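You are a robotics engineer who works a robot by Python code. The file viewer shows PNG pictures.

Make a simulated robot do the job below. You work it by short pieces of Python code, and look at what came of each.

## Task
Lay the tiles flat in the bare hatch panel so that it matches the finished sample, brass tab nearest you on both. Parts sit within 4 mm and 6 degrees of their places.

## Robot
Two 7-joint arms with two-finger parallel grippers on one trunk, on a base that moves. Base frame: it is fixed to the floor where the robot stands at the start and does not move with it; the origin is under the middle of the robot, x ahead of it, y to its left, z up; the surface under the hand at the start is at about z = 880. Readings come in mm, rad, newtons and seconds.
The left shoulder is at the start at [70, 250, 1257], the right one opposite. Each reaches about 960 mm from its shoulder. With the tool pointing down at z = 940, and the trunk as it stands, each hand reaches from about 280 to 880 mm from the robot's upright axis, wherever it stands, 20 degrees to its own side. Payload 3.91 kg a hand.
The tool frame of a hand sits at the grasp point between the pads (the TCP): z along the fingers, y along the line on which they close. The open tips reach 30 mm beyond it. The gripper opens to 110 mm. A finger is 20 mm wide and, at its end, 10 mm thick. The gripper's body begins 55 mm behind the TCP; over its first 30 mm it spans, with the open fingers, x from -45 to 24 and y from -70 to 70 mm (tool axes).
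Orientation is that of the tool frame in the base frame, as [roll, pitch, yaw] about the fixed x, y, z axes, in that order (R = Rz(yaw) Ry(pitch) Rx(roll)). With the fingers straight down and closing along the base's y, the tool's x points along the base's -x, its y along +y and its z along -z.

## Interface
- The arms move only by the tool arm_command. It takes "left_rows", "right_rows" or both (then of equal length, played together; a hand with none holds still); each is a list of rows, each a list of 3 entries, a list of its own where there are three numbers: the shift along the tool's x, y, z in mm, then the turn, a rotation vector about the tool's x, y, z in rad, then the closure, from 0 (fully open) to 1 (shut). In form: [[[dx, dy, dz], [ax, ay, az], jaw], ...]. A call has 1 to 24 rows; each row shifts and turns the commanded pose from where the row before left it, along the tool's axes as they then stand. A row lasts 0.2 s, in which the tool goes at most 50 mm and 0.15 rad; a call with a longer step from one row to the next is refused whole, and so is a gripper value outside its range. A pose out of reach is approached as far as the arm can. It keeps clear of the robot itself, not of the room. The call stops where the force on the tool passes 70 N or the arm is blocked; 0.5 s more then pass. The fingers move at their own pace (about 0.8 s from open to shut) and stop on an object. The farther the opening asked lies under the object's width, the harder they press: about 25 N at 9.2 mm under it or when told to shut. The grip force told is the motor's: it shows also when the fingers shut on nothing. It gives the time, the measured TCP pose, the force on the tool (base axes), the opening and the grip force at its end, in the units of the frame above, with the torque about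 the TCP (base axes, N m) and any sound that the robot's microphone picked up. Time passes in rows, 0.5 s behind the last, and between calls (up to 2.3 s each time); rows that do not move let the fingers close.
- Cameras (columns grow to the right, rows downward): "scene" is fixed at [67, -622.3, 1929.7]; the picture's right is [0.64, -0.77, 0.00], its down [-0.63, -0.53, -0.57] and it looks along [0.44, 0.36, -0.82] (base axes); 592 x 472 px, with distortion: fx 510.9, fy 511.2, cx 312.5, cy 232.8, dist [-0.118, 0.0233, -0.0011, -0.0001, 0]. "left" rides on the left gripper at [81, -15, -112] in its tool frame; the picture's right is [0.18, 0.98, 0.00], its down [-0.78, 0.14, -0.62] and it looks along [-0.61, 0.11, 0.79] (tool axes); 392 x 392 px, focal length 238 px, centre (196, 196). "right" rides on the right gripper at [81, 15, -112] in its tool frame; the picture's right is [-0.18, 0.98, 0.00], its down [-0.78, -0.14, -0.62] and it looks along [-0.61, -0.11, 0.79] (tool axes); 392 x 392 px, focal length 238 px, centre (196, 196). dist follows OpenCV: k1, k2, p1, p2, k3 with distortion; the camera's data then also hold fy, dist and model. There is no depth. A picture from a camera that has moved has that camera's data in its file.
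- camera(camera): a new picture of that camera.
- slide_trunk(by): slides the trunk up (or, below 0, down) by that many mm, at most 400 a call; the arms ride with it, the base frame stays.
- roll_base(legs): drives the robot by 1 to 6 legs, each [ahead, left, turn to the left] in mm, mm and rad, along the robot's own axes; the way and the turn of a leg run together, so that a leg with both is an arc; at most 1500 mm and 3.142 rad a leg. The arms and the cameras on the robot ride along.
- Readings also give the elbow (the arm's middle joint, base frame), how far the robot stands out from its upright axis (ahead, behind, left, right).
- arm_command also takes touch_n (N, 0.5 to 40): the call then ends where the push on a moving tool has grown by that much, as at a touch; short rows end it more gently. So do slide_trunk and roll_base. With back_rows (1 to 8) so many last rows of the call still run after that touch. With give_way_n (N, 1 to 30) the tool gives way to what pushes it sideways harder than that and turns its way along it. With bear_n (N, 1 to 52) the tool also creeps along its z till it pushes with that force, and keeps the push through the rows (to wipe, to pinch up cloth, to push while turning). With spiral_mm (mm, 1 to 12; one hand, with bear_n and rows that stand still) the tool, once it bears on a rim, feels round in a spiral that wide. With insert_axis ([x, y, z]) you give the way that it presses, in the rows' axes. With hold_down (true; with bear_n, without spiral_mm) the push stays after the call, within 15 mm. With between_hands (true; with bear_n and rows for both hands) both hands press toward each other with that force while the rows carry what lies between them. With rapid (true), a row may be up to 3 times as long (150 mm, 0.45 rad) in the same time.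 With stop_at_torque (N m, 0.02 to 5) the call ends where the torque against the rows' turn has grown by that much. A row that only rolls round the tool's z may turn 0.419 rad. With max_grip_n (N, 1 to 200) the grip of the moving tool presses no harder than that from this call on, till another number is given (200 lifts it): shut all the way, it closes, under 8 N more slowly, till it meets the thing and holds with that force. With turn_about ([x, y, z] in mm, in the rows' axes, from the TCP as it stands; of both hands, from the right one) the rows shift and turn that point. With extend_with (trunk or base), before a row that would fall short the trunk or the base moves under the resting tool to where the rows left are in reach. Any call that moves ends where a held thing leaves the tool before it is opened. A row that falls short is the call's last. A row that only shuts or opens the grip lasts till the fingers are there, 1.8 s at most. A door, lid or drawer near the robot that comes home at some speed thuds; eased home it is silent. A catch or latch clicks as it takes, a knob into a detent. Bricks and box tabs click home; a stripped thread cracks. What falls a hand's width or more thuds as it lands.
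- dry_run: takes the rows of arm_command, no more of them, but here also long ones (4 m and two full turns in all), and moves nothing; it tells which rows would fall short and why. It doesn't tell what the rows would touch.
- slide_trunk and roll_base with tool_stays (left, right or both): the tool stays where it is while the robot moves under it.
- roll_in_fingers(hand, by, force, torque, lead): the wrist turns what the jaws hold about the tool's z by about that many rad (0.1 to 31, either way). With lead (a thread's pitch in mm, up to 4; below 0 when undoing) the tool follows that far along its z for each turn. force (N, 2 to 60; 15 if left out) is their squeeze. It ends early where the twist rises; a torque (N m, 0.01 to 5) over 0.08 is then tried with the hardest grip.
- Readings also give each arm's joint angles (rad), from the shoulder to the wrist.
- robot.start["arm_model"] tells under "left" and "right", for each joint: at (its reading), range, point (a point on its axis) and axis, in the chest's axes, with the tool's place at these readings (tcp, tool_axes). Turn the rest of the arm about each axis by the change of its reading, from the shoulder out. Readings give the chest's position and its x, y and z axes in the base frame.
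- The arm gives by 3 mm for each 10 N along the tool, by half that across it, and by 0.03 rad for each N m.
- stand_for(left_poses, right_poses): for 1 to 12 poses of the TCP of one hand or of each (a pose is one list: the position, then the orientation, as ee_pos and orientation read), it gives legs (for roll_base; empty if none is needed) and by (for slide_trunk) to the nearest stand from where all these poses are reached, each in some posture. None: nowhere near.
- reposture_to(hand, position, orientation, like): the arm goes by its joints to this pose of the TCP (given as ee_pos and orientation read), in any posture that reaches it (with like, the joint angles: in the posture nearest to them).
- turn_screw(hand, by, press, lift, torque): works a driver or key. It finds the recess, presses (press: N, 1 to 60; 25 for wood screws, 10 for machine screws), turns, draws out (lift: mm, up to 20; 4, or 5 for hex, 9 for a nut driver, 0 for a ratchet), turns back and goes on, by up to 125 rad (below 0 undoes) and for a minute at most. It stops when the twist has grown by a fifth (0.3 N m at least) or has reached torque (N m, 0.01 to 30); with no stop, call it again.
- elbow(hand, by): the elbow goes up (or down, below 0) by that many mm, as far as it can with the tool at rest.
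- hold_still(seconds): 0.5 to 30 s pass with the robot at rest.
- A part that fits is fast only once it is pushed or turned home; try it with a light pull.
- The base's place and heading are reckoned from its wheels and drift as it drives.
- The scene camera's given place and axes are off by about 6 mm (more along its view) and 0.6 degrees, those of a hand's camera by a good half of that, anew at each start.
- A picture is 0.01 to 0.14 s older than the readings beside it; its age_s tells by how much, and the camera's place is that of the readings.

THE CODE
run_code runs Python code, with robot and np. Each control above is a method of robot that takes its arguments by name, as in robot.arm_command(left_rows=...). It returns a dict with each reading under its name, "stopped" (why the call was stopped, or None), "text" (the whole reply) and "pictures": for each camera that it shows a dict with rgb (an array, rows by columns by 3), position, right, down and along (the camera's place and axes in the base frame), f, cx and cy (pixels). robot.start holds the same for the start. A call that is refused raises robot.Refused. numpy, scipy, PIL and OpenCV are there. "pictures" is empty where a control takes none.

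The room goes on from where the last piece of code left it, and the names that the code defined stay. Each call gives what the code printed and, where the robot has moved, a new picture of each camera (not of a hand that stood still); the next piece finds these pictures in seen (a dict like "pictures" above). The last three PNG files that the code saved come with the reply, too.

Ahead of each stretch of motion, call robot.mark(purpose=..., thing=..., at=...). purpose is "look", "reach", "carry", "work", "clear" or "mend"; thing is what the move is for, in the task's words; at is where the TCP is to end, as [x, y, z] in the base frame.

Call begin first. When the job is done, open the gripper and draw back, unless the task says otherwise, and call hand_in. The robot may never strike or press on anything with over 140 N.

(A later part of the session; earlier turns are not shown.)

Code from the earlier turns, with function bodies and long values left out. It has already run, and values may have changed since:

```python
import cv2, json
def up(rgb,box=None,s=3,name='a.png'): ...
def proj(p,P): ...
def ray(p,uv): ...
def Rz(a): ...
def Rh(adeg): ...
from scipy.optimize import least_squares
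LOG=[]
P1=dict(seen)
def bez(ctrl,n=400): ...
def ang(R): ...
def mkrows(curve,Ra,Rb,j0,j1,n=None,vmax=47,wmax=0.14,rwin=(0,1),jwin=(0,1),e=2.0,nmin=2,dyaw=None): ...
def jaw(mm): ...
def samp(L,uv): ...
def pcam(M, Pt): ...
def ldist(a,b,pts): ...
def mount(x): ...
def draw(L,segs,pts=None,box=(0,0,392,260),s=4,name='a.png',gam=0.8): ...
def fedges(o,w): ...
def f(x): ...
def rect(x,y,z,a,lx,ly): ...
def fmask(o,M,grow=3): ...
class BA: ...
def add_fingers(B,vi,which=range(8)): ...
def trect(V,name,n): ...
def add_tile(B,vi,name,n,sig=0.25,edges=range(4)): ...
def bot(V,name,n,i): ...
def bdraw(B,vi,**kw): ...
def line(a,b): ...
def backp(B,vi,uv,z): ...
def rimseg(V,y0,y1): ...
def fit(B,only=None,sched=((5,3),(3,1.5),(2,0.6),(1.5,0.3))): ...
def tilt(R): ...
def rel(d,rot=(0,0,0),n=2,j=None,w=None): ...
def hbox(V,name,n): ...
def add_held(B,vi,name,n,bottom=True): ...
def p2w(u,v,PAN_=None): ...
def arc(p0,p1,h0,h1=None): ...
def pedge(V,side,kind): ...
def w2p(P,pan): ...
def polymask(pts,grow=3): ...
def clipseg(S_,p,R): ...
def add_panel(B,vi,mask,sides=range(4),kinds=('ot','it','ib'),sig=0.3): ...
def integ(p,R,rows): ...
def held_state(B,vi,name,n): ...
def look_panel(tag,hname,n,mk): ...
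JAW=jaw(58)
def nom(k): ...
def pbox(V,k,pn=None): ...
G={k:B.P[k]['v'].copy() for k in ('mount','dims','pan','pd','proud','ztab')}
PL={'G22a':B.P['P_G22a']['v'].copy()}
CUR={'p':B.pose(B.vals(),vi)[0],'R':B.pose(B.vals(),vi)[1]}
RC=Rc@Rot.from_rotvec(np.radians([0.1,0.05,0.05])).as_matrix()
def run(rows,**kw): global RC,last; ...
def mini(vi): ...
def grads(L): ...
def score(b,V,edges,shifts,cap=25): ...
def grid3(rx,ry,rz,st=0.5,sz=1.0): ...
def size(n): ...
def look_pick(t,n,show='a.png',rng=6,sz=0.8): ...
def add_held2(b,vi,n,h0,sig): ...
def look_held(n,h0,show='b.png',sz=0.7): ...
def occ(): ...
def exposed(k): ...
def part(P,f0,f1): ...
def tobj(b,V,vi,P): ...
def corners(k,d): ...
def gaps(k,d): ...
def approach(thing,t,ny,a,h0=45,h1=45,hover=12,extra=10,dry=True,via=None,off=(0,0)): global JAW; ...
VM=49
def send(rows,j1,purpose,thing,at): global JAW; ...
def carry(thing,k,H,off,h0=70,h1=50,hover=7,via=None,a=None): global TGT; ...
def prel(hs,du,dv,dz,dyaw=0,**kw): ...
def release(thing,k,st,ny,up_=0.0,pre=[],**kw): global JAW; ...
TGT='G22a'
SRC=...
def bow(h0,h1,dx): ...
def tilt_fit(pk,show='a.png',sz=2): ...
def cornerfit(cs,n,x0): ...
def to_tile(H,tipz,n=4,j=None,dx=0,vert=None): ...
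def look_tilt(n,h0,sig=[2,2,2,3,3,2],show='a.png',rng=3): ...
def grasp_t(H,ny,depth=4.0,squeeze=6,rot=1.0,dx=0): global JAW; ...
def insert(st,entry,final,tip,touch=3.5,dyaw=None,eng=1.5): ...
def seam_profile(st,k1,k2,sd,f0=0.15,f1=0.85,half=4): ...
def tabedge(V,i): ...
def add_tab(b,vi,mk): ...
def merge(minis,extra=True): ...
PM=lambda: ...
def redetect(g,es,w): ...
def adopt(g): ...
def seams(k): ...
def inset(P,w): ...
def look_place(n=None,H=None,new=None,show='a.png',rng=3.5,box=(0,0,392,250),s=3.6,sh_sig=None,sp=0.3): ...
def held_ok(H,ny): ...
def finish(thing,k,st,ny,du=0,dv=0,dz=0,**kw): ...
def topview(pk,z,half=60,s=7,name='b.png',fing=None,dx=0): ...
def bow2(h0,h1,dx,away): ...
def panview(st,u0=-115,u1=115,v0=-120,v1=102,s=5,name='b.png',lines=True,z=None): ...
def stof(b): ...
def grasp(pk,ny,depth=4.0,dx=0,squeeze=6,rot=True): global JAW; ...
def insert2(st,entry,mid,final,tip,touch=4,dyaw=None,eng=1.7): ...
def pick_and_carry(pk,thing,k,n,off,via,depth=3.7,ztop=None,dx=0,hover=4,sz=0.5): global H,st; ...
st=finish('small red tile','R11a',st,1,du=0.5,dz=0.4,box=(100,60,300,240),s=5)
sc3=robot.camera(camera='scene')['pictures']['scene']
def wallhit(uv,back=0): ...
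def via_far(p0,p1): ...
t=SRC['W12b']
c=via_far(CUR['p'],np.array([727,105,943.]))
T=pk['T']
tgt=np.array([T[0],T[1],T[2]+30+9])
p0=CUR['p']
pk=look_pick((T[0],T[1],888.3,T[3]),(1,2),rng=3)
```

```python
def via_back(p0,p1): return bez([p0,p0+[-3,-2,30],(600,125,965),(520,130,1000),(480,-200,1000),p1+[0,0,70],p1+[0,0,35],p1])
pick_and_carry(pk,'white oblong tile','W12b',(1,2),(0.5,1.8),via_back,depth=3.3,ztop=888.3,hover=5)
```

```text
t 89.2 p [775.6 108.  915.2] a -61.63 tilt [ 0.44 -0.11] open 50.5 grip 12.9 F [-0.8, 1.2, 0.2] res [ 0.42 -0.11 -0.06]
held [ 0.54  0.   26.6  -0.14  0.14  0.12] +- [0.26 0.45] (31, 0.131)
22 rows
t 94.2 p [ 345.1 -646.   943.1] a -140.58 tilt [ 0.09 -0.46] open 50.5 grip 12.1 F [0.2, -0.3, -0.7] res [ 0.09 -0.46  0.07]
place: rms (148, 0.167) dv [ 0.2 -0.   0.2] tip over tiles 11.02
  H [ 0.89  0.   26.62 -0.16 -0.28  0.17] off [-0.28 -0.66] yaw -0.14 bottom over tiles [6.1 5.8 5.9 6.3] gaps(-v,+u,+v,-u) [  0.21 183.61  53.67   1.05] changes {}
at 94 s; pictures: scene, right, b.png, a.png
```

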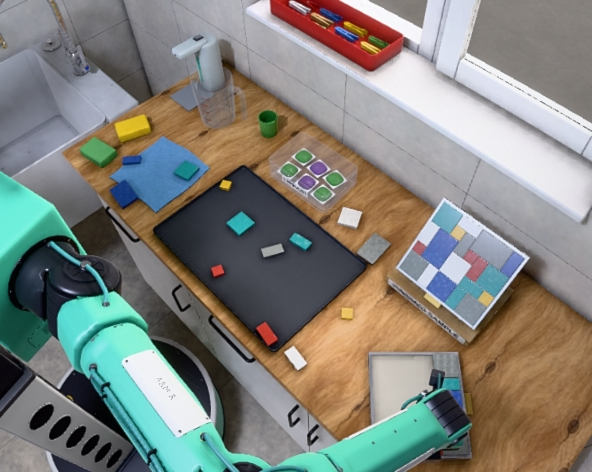

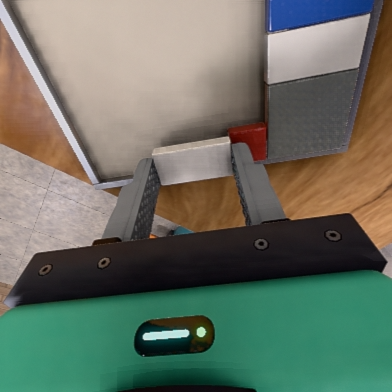

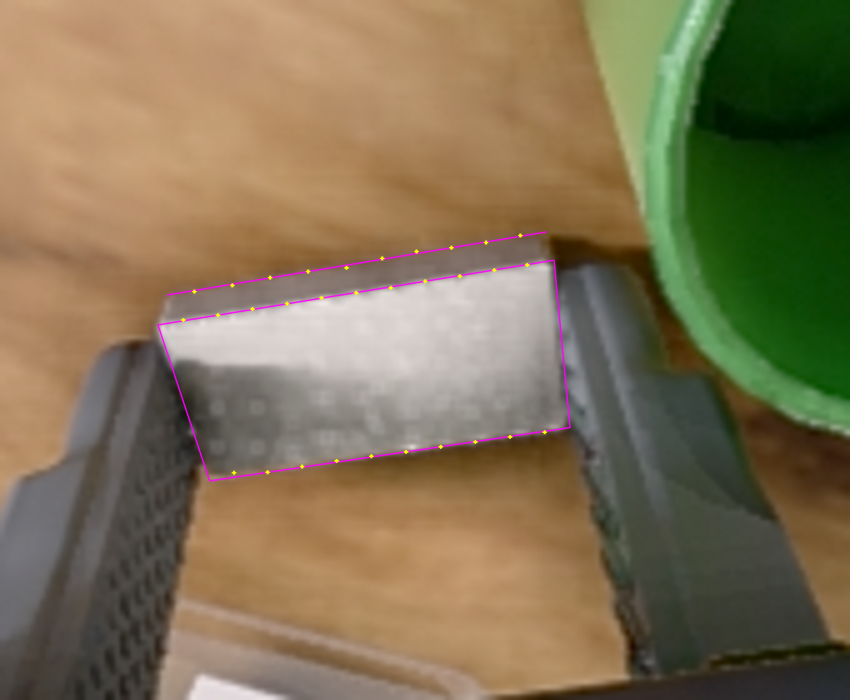

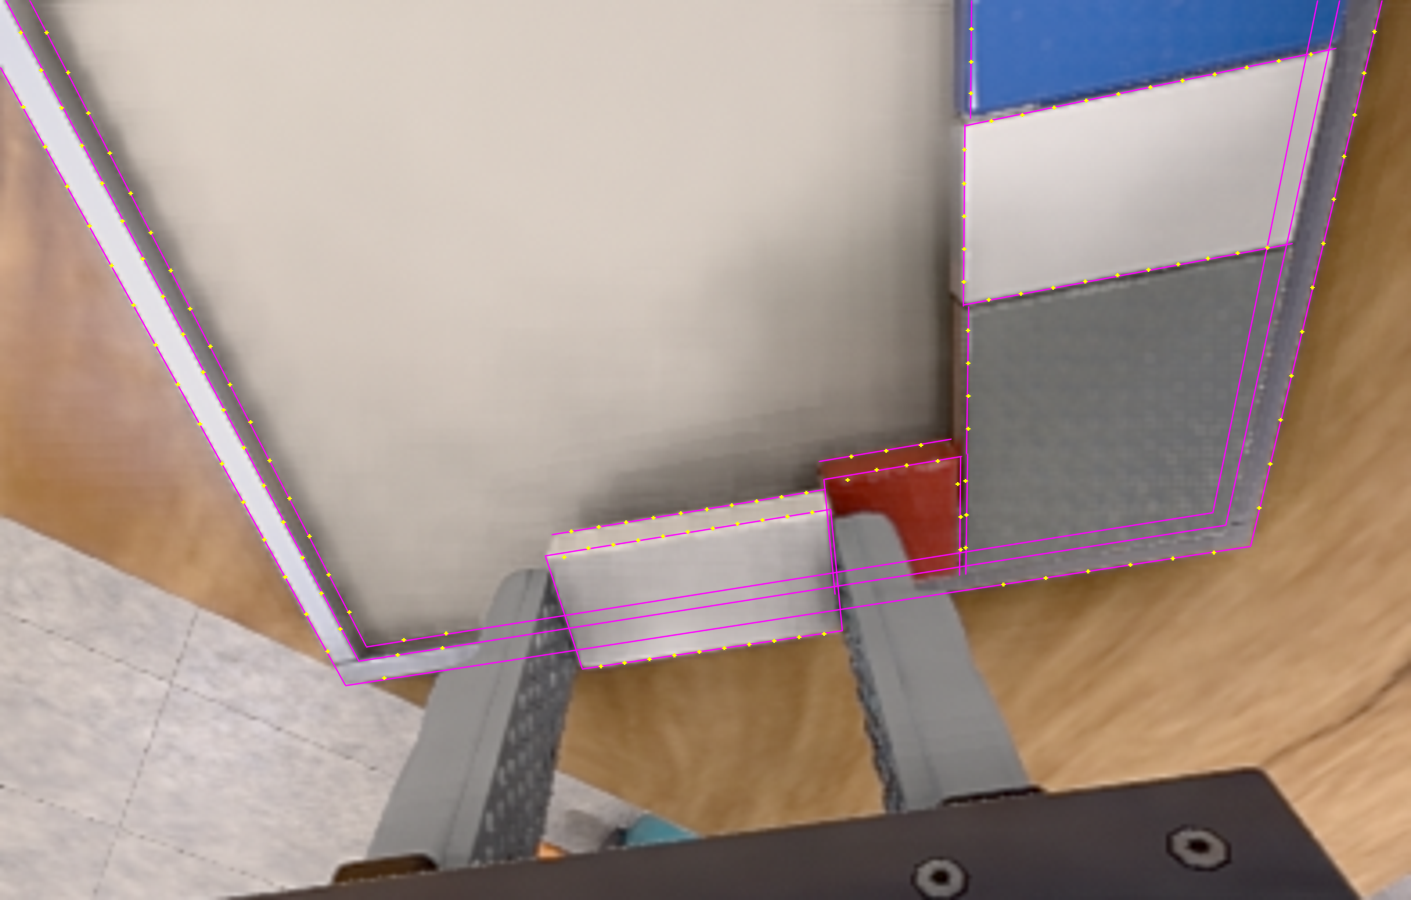

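```python
insert(st,(-0.1,1.0),(-0.7,-1.6),2.0,eng=2.0,touch=4)
st=look_place((1,2),st['H'],box=(60,60,330,240),s=4.5)
```

```text
t 96.1 p [ 343.8 -646.3  935.8] a -140.52 tilt [ 0.09 -0.11] open 50.5 grip 12.8 F [0.6, 0.4, 0.2] res [ 0.08 -0.08  0.01]
place: rms (147, 0.168) dv [-0.2  0.5 -0.9] tip over tiles 2.67
  H [ 0.86  0.   26.6  -0.18 -0.49  0.22] off [ 0.33 -0.25] yaw -0.18 bottom over tiles [-2.2 -2.5 -2.4 -2.1] gaps(-v,+u,+v,-u) [  0.6  182.98  53.25   1.64] changes {}
at 96 s; pictures: scene, right, a.png
```

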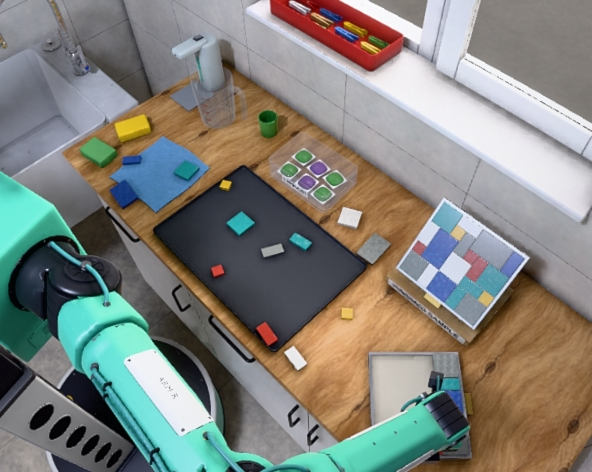

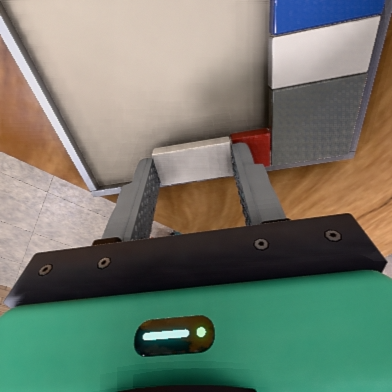

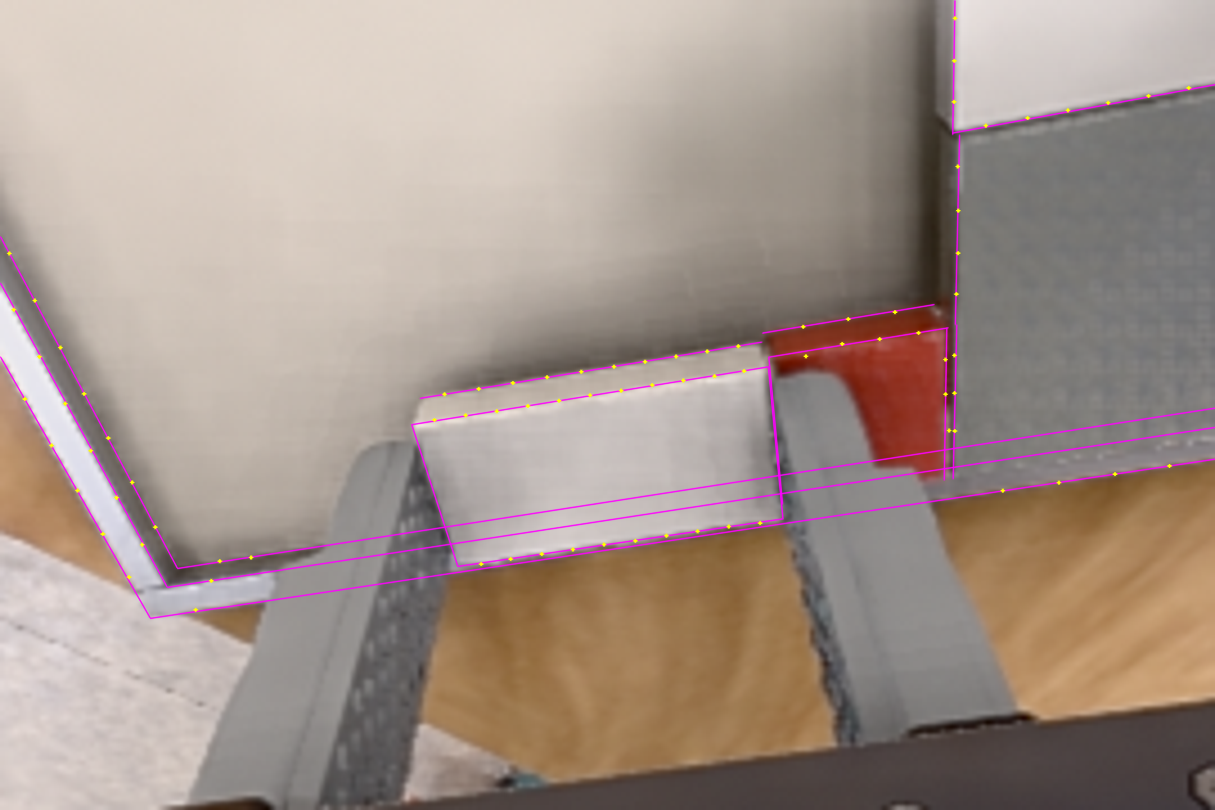

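```python
def nudge(st,n,target,tip=None,gain=1.0,show=None,**kw):
    d=(np.array(target)-(st['c']-nom(TGT)))*gain; dz=0 if tip is None else tip-st['tip']
    run(prel(st,d[0],d[1],dz,w=[1,1]),touch_n=4.5)
    return look_place(n,st['H'],show=show,**kw)
def good(st,target,tol=0.6):
    d=st['c']-nom(TGT)-np.array(target); return np.abs(d).max()<tol and st['zb'].mean()<-1.5
st=nudge(st,(1,2),(-0.8,-1.5),2.0)
if good(st,(-0.8,-1.4)): st=release('white oblong tile','W12b',st,2,box=(60,60,330,240),s=4.5)
```

```text
t 96.9 p [ 344.3 -648.1  933.7] a -140.52 tilt [ 0.09 -0.11] open 50.5 grip 12.5 F [0.4, -0.7, 0.1] res [ 0.08 -0.07  0.01]
place: rms (143, 0.177) dv [1.  1.  0.4] tip over tiles 1.61
  H [ 0.87  0.   26.61 -0.2  -0.46  0.25] off [-0.27 -1.01] yaw -0.22 bottom over tiles [-3.3 -3.5 -3.4 -3.2] gaps(-v,+u,+v,-u) [ -0.04 183.56  54.01   1.03] changes {}
t 97.5 p [ 343.9 -648.3  933.7] a -140.41 tilt [ 0.15 -0.17] open 57.7 grip 0.0 F [-0.4, 0.0, -0.1] res [ 0.13 -0.12 -0.11]
place: rms (138, 0.214) dv [0.9 0.9 0.4] tip over tiles 1.64
  laid W12b [-0.55 -0.7  -0.39] gaps [  0.33 183.76  53.66   0.67] changes {'W12b': [-0.3, 0.3, -0.2]}
at 98 s; pictures: scene, right, a.png
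```

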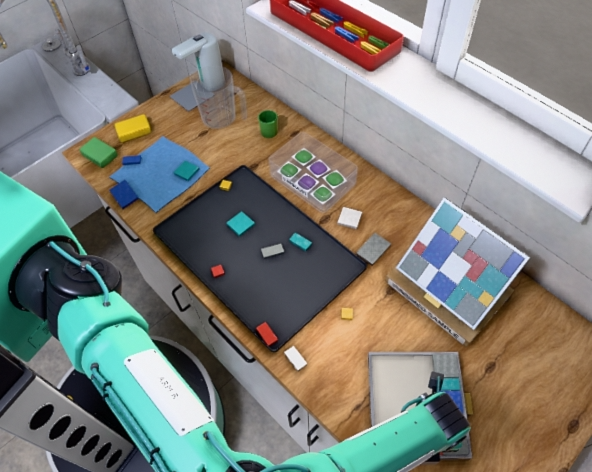

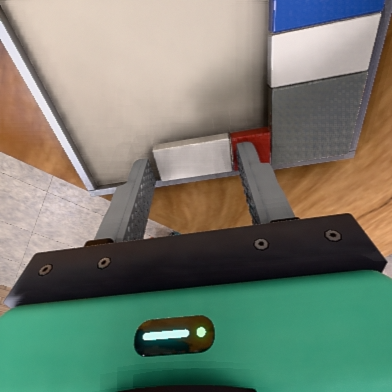

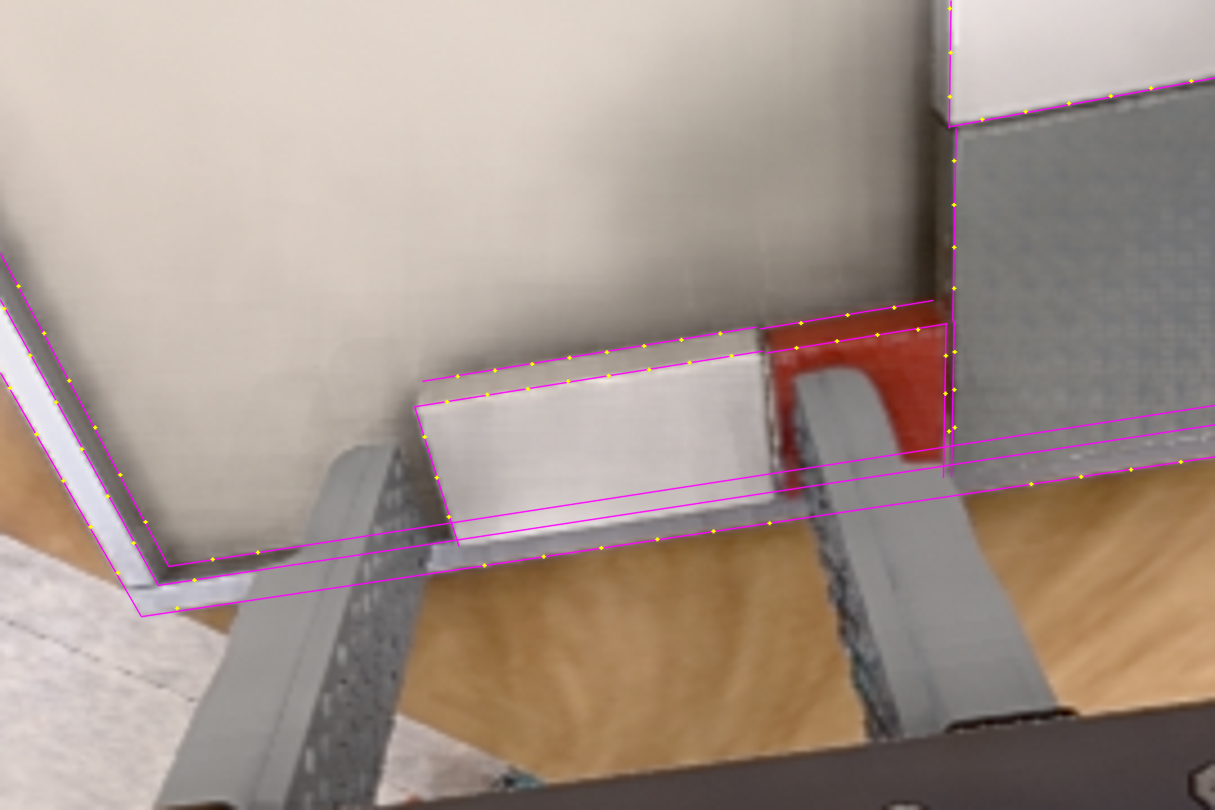

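```python
def wbox(V,name,n):
    t=V[name]; R=Rh(t[3])@cv2.Rodrigues(np.radians([t[4],t[5],0]))[0]; lx,ly=size(n[0]),size(n[1])
    top=np.array([[i*lx/2,j*ly/2,0] for i,j in ((-1,-1),(1,-1),(1,1),(-1,1))]); return np.vstack([top,top+[0,0,8.4]])@R.T+t[:3]
def wR(t): return Rh(t[3])@cv2.Rodrigues(np.radians([t[4],t[5],0]))[0]
def wfit(obs,n,t0):
    """obs: (projector, corner pixels in any order) ; corners are matched to the nearest predicted"""
    def f(t):
        bx=wbox({'T':t},'T',n); r=[]
        for pj,uv,sg in obs:
            q=pj(bx[:4]); q0=pj(wbox({'T':t0},'T',n)[:4])
            for u in uv: r+=list((q[np.linalg.norm(q0-u,axis=1).argmin()]-u)/sg)
        return np.r_[r,(t-t0)/[10,10,5,10,10,10]]
    s=least_squares(f,t0); print(s.x.round(1),np.abs(s.fun).max().round(1),wbox({'T':s.x},'T',n)[4:,2].round(1)); return s.x
def pjr(vi): return lambda P:pcam(mount(G['mount']),(P-LOG[vi]['p'])@LOG[vi]['R'])
print([(i,LOG[i]['tag']) for i in range(10,16)])
up(LOG[13]['pic']['rgb'],(0,0,392,200),4,'a.png'); up(LOG[14]['pic']['rgb'],(0,0,392,200),4,'b.png'); up(P1['left']['rgb'],(215,0,375,150),8,'c.png');
```

```text
[(10, 'r1'), (11, 'place'), (12, 'pick'), (13, 'pickt'), (14, 'held'), (15, 'place')]
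at 98 s; pictures: a.png, b.png, c.png
```

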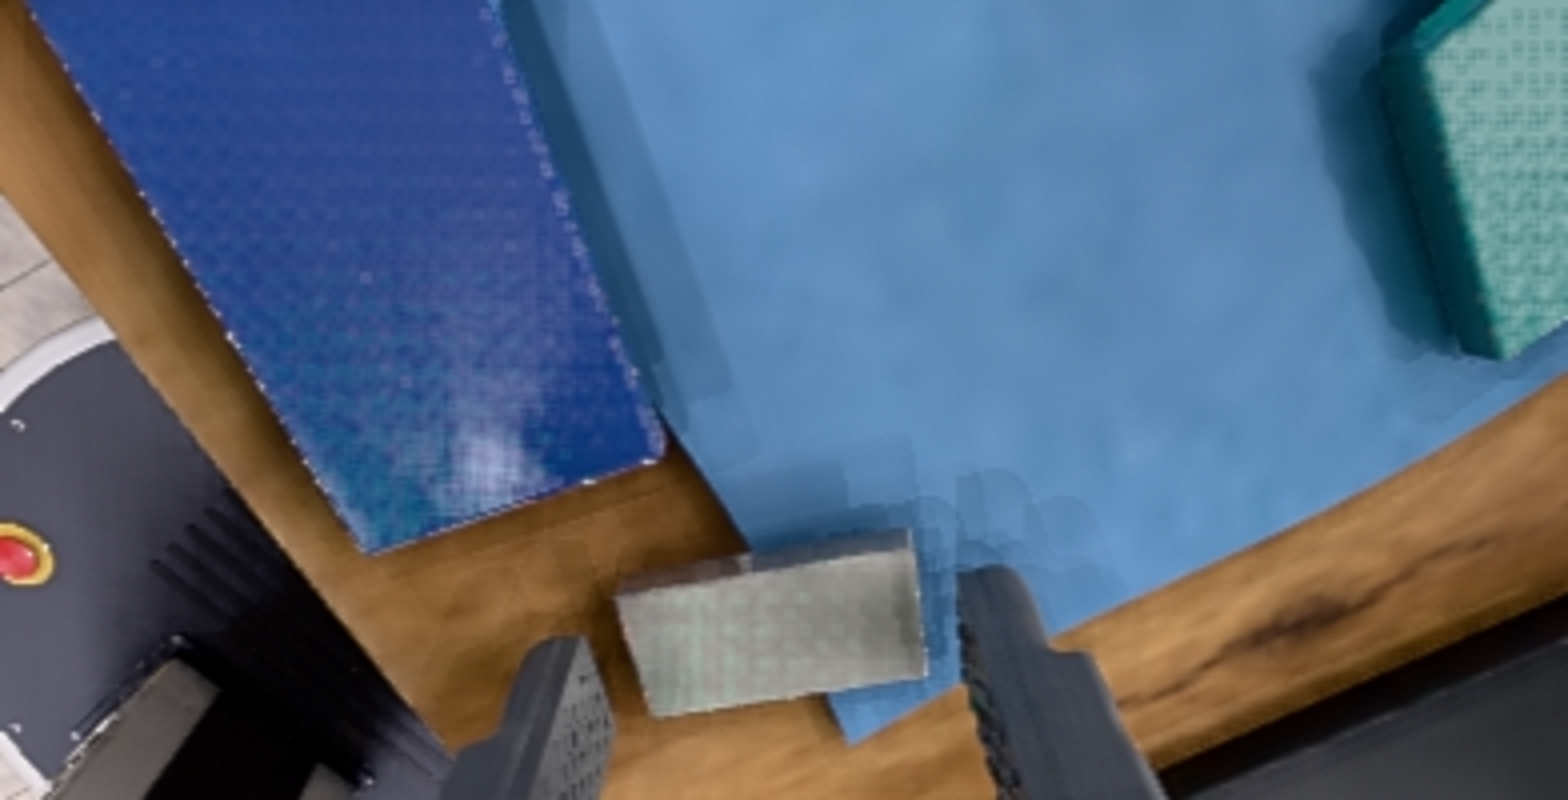

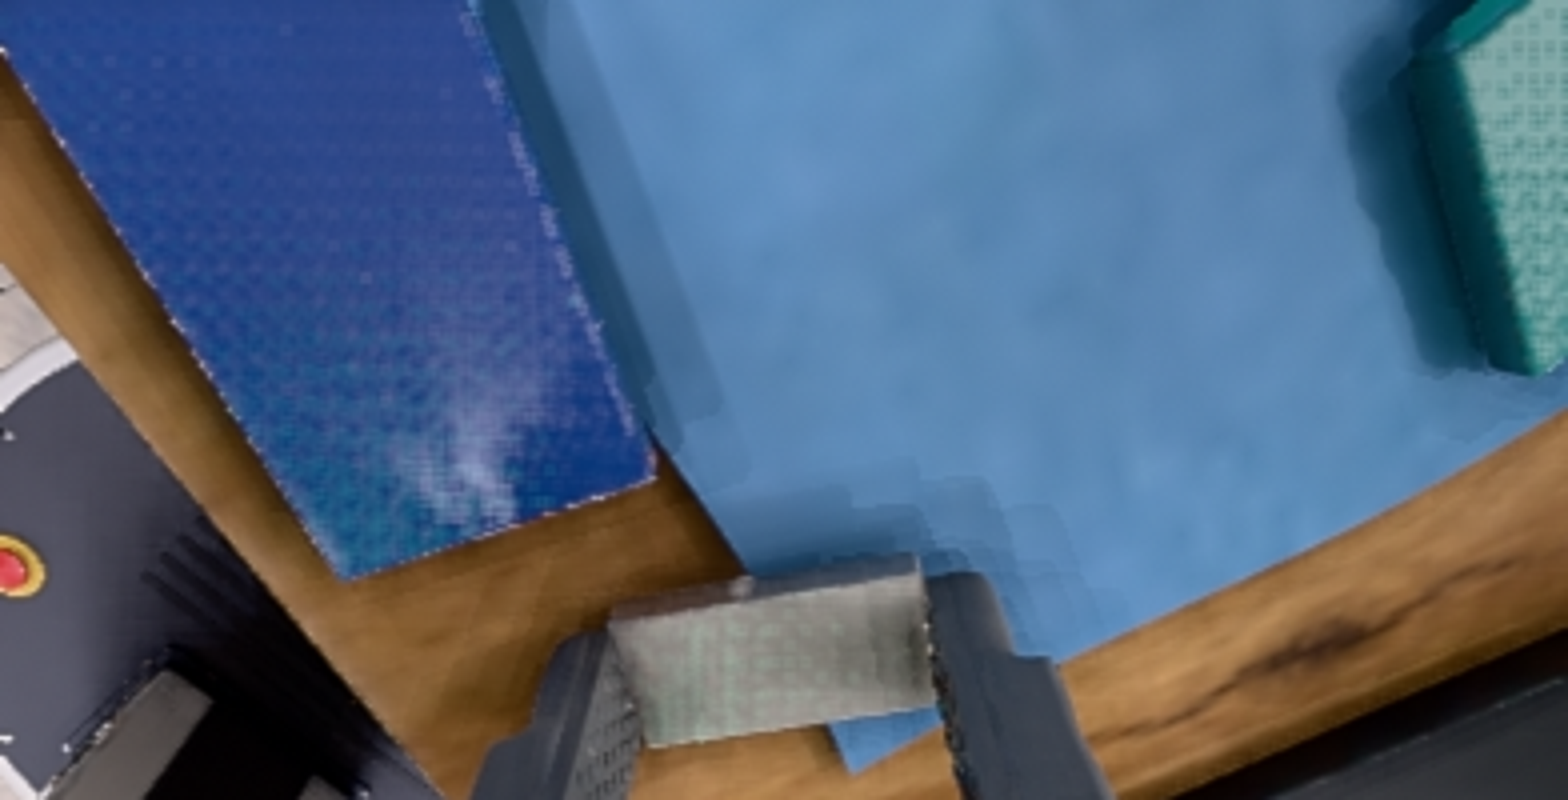

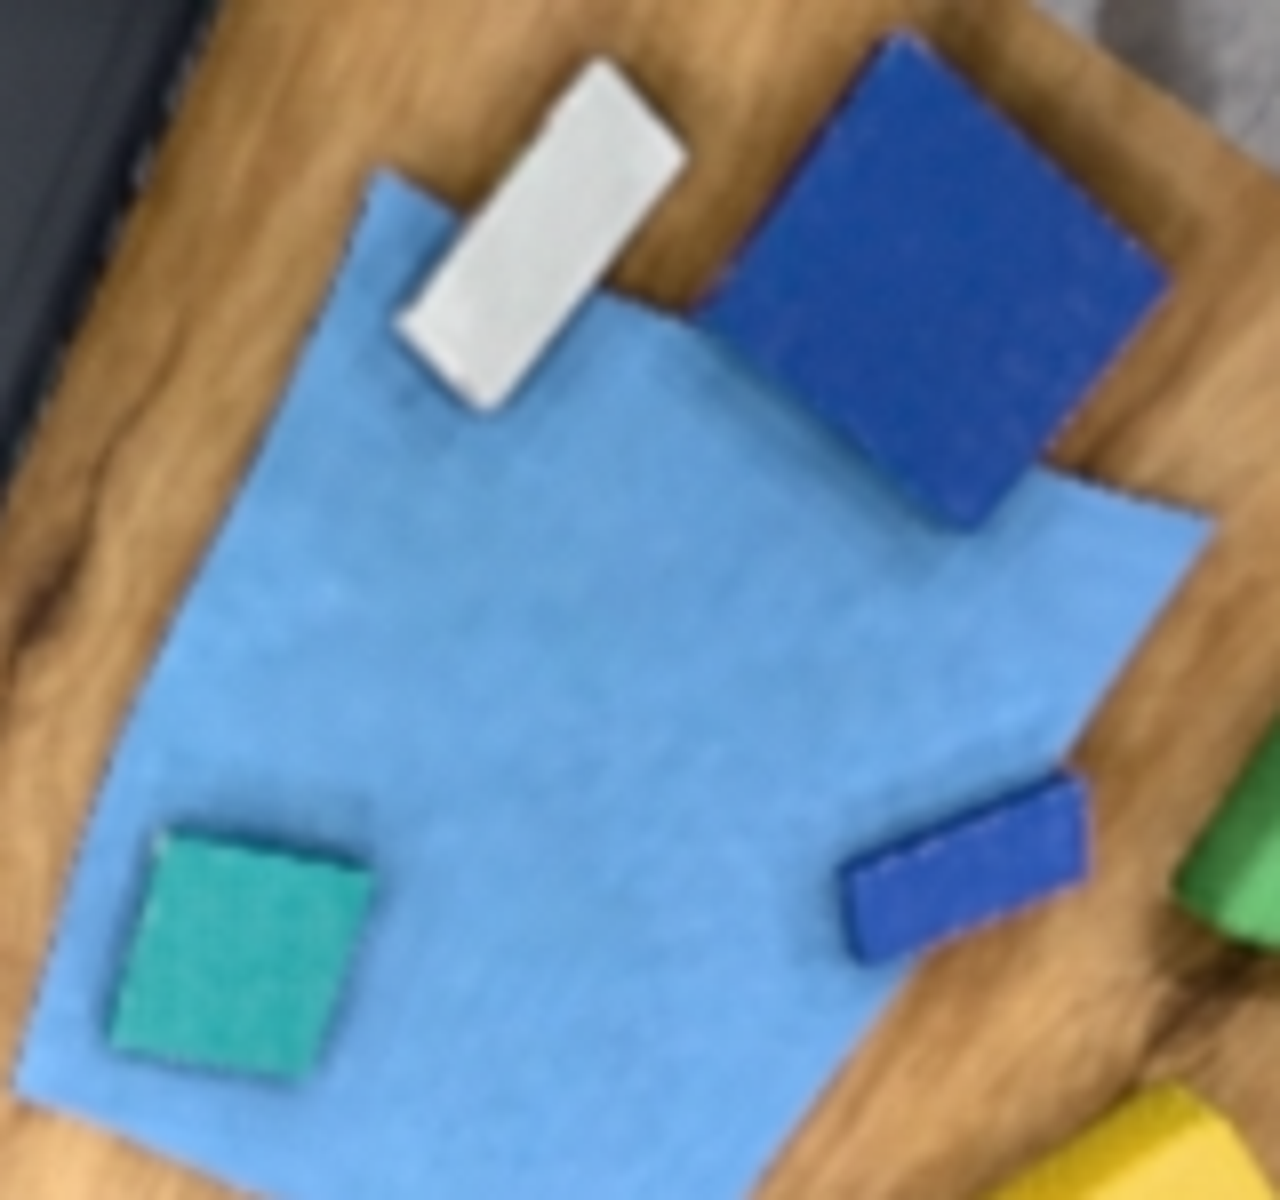

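```python
wc=np.array([[371.7,227.1,880.1],[379.4,251.3,881.2],[427.6,235.6,889.6],[420.0,211.4,888.5]])+[-1.4,0,8.2]
px=lambda a:np.array(a)/8+[215,0]
dl=px([[603,55],[688,157],[487,412],[398,323]])-proj(P1['left'],wc); print(dl.round(1)); dl=dl.mean(0)
pjl=lambda P:proj(P1['left'],P)+dl
tB23=wfit([(pjl,px([[905,28],[1172,280],[970,530],[705,315]]),0.8),(pjr(13),np.array([[370,555],[668,455]])/4,0.6),(pjr(14),np.array([[346,583],[657,479]])/4,0.6),(pjr(12),np.array([[408,452],[690,400]])/3.8,0.6)],(2,3),np.array([381,310,893,-190,0,0.]))
tT22=wfit([(pjl,px([[165,835],[375,872],[305,1082],[108,1048]]),0.8),(pjr(13),np.array([[1424,57],[1507,360]])/4,0.6),(pjr(14),np.array([[1456,55],[1538,375]])/4,0.6)],(2,2),np.array([543,240,895,-171,0,0.]))
tB12=wfit([(pjl,px([[850,878],[1082,790],[1090,880],[862,965]]),0.8)],(1,2),np.array([470,391,894,-140,0,0.]))
```

```text
[[ 3.4 -5. ]
 [ 2.9 -4.7]
 [ 1.5 -3.9]
 [ 1.5 -4. ]]
[ 381.1  310.7  891.6 -191.1    1.     6.3] 2.5 [881.1 886.8 885.4 879.7]
[ 548.2  238.2  893.3 -170.4   -0.2    4.6] 0.8 [882.7 886.9 887.1 882.9]
[ 475.   393.   892.4 -136.3    1.3   -4.4] 0.9 [885.5 883.6 882.5 884.4]
at 98 s; pictures: none, as the robot has not moved
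```

```python
def approach_t(thing,t,ny,via,hover=12,extra=10):
    R1=wR(t); tgt=t[:3]-R1[:,2]*(30+hover); j1=jaw(size(ny)+extra); a0=ang(RC); a0=a0-360 if a0>60 else a0
    rows=mkrows(via(CUR['p'],tgt),RC,R1,JAW,j1,rwin=(0.1,0.9),jwin=(0.2,0.7),dyaw=t[3]-a0,vmax=VM)
    return send(rows,j1,'reach',thing,t[:3]-R1[:,2]*26)
approach_t('big blue tile',tB23,3,bow(60,60,170),hover=11)
Hh=look_tilt((2,3),[0,0,41,0,0,0],rng=5)
```

```text
23 rows
t 103.2 p [375.9 310.4 929.7] a 168.94 tilt [0.84 6.19] open 86.8 grip 0.1 F [-0.7, 0.2, -0.4] res [-0.21 -0.13 -0.06]
tile [-0.86 -0.8  39.86 -0.94 -0.71 -0.27] +- [0.21 0.13 0.42 0.76 0.48 0.31] (64, 0.245)
[[362.2, 353.1, 879.4], [412.5, 343.6, 884.3], [397.9, 267.5, 884.6], [347.7, 277.1, 879.7]]
at 103 s; pictures: scene, right, a.png
```

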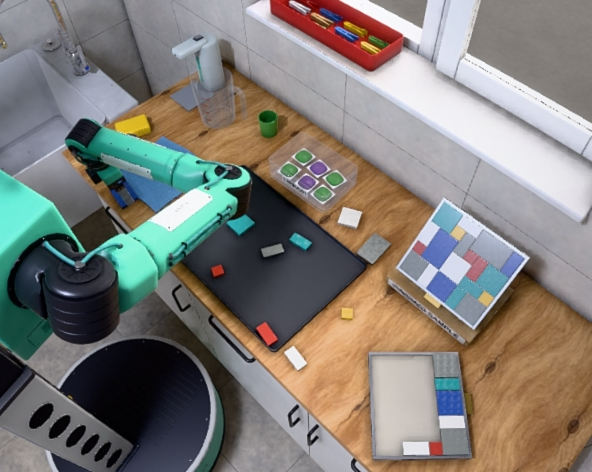

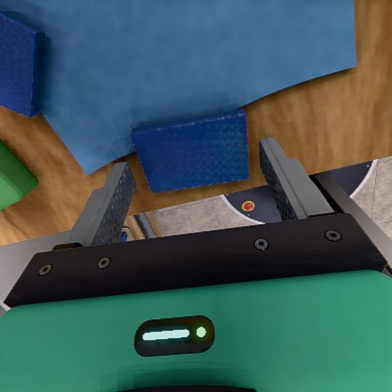

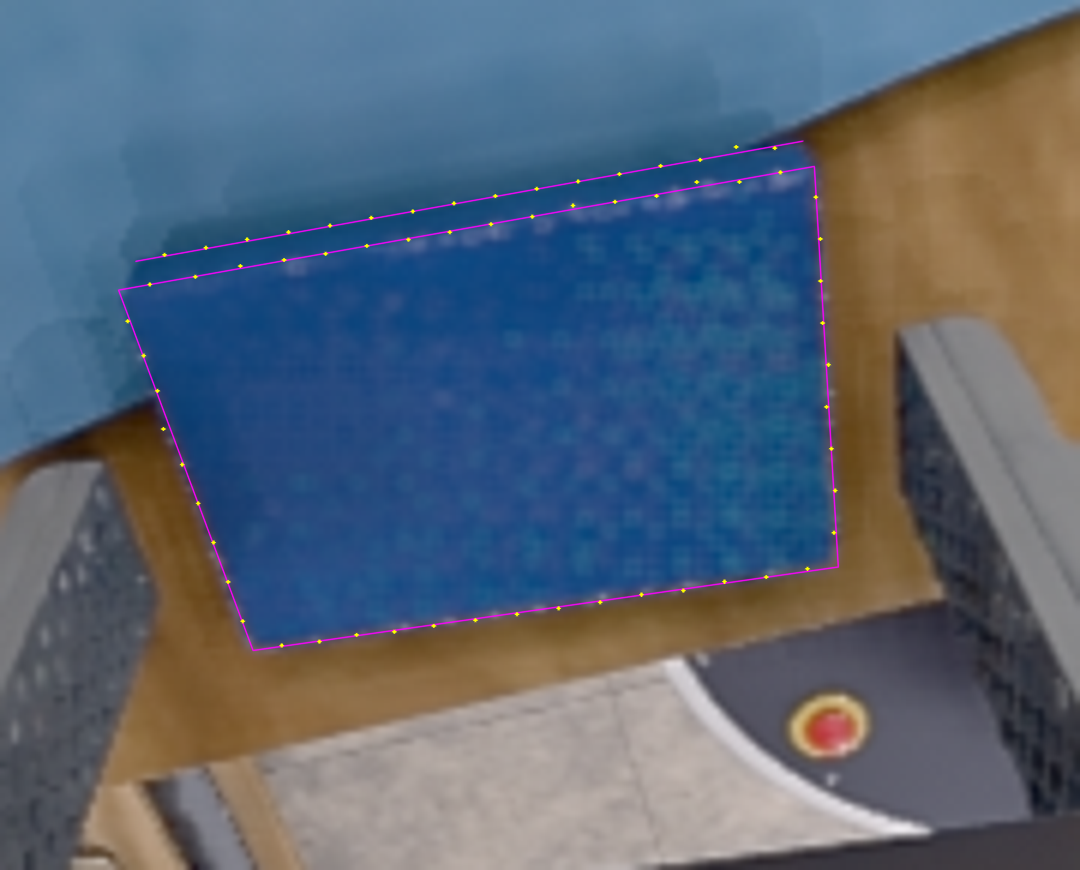

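```python
grasp_t(Hh,3,depth=3.4,squeeze=7.5,rot=0.9)
H=look_held((2,3),[0,0,26.4,0,0,0])
if held_ok(H,3):
    carry('big blue tile','B23',H,np.array([1.0,1.8]),via=bow(60,60,170),hover=5); st=look_place((2,3),H)
```

```text
t 104.5 p [376.3 312.3 916.6] a 168.94 tilt [-0.03  5.39] open 76.6 grip 17.1 F [-0.7, 0.8, 1.1] res [-0.21 -0.28  0.2 ]
held [ 0.72 -0.15 26.92  0.01  0.24 -0.11] +- [0.15 0.27] (57, 0.162)
23 rows
t 110.2 p [ 382.6 -631.1  943.6] a -140.58 tilt [0.03 0.06] open 76.7 grip 15.1 F [0.9, -0.1, -0.3] res [0.03 0.06 0.07]
place: rms (156, 0.18) dv [0.2 0.3 0.5] tip over tiles 12.05
  H [ 0.9  -0.27 26.98 -0.04  0.46 -0.17] off [1.7  0.01] yaw 0.06 bottom over tiles [6.4 6.9 7.  6.5] gaps(-v,+u,+v,-u) [  0.46 129.65  52.99   2.62] changes {}
at 110 s; pictures: scene, right, b.png, a.png
```

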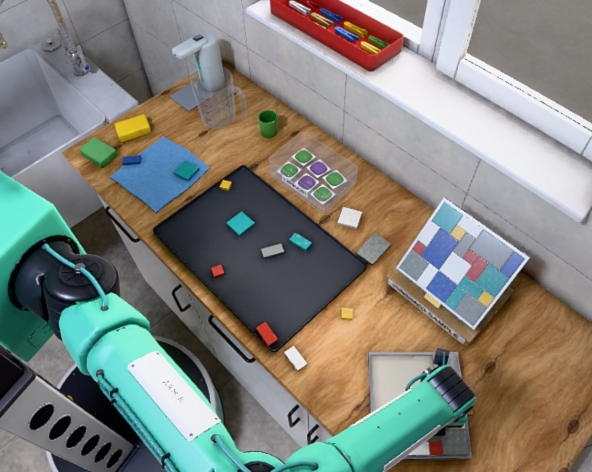

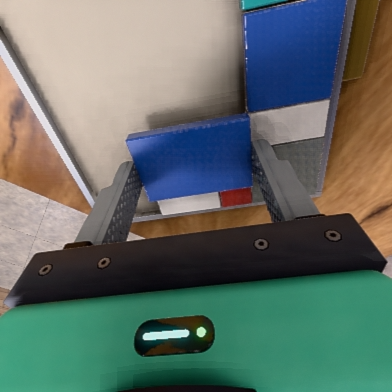

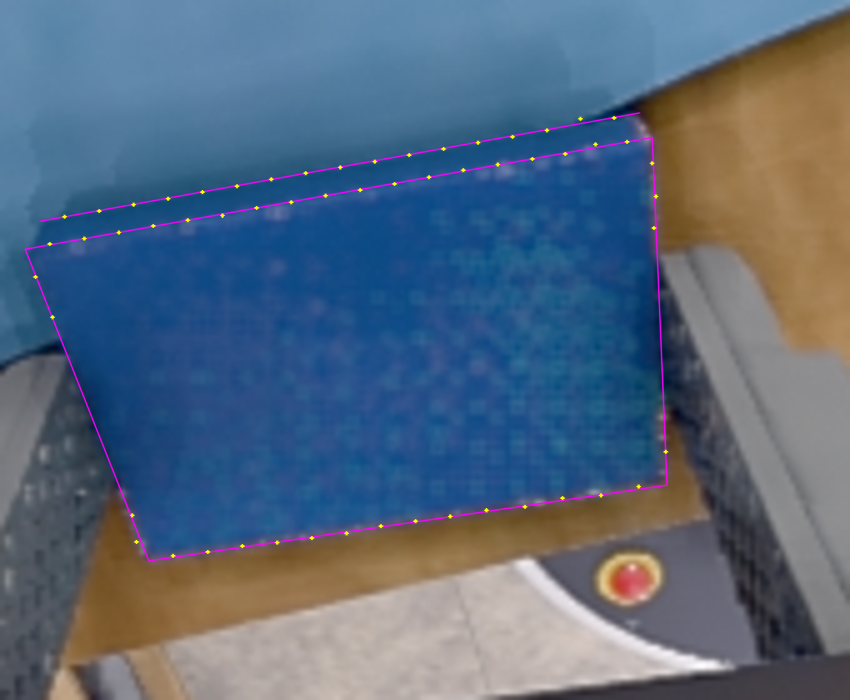

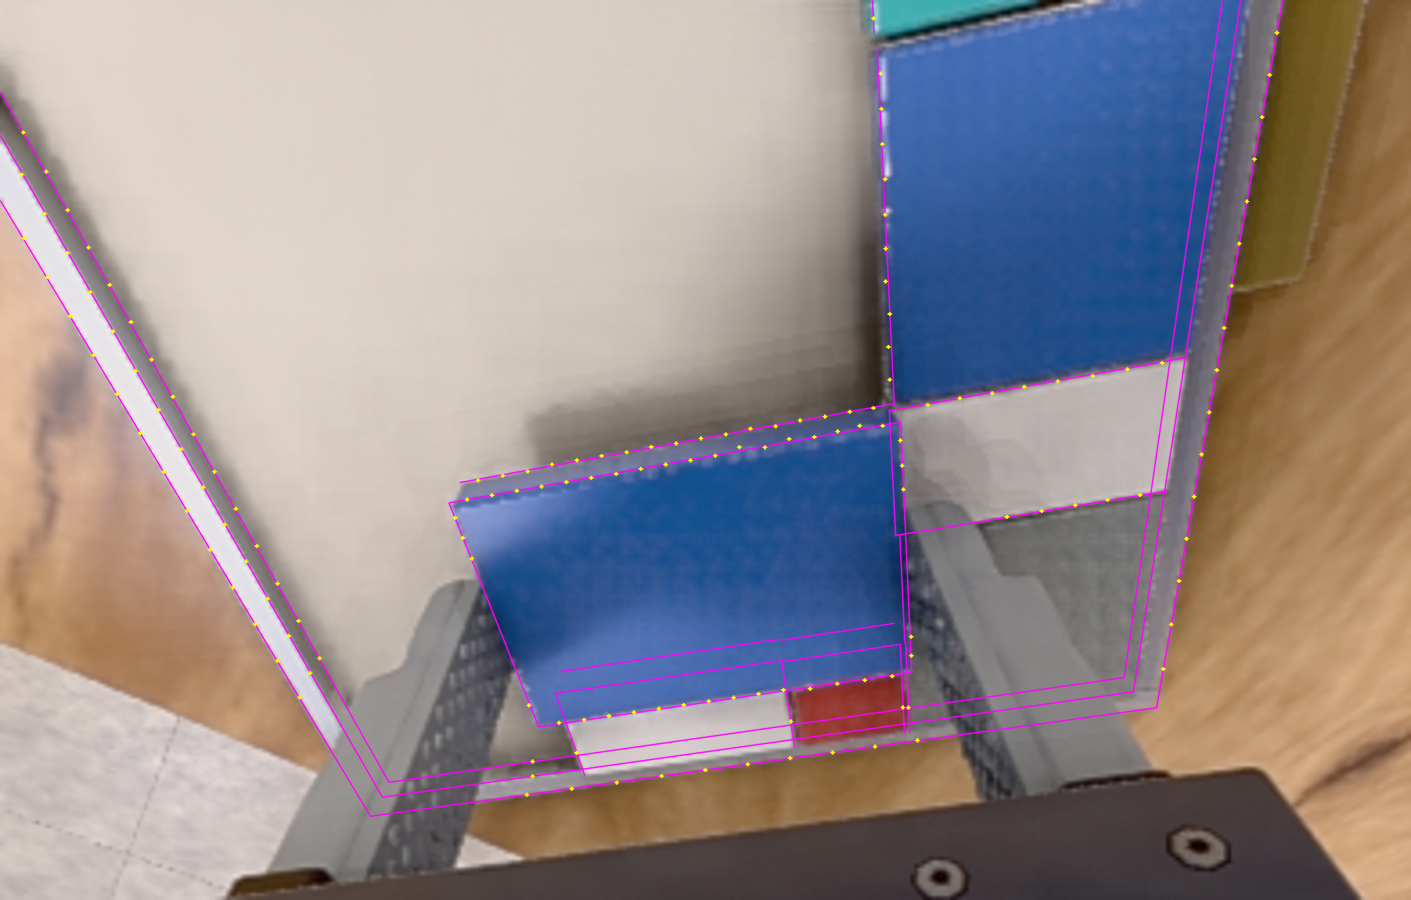

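```python
insert(st,(0.8,1.2),(-2.0,-1.7),2.0,eng=2.2,touch=5)
st=look_place((2,3),st['H'],box=(60,20,340,240),s=4.5)
```

```text
t 112.2 p [ 380.7 -633.9  933.1] a -140.52 tilt [-0.09  0.17] open 76.7 grip 14.9 F [1.7, 1.5, 2.0] res [-0.09  0.17  0.01]
place: rms (154, 0.198) dv [0.4 0.1 0.8] tip over tiles 1.56
  H [ 0.85 -0.29 26.94 -0.12  0.64 -0.06] off [-1.85 -1.32] yaw 0.07 bottom over tiles [-4.2 -3.6 -3.2 -3.9] gaps(-v,+u,+v,-u) [ -0.86 133.19  54.32  -0.93] changes {}
at 112 s; pictures: scene, right, a.png
```

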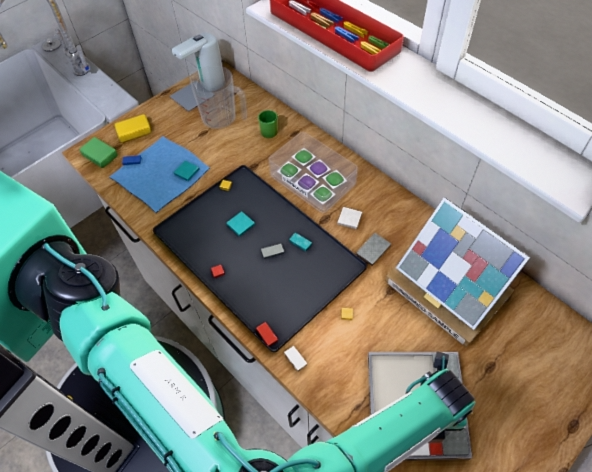

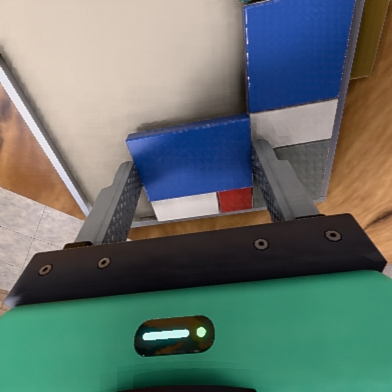

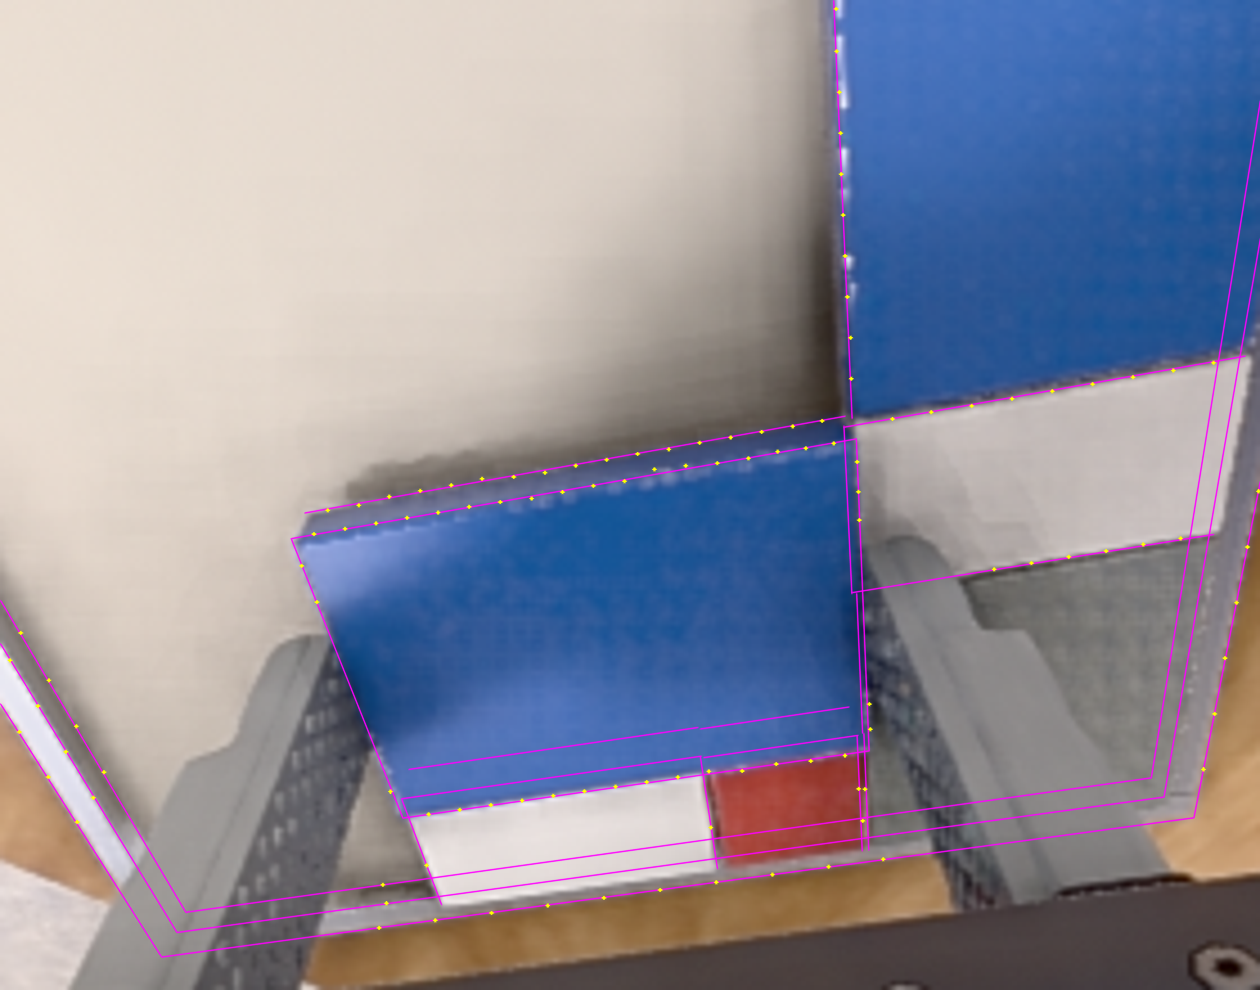

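```python
st=finish('big blue tile','B23',st,3,du=0.35,dz=0.7,box=(60,20,340,240),s=4.5,sp=0.6); panview(st,-112,40,-102,100,s=5,name='b.png'); print(PL)
```

```text
t 113.3 p [ 381.9 -633.3  933.2] a -140.52 tilt [0.03 0.17] open 83.7 grip 0.1 F [0.4, 0.2, 0.4] res [0.04 0.15 0.01]
place: rms (150, 0.211) dv [-0.8 -0.4  1.1] tip over tiles 2.31
  laid B23 [-1.44 -1.22  0.55] gaps [ -0.32 132.46  54.01  -0.52] changes {'W12a': [-0.0, -0.9, 0.0], 'R11a': [-0.5, 0.2, 0.0], 'W12b': [-0.6, 0.1, 0.1], 'B23': [0.1, 0.1, 0.5]}
{'G22a': array([-1.30244738, -0.70522644, -0.10768694]), 'W12a': array([-1.82569702, -0.33359959, -0.05154343]), 'B22': array([-1.67980315, -1.02331192, -0.00590965]), 'T12a': array([-0.54726919, -0.51153972, -0.09978488]), 'G22b': array([ 0.3 , -0.75,  0.  ]), 'R11a': array([-1.38391958, -0.30948188, -0.22650052]), 'W12b': array([-0.85687395, -0.59953056, -0.3641232 ]), 'B23': array([-1.44251529, -1.22194755,  0.54876935])}
at 113 s; pictures: scene, right, a.png, b.png
```

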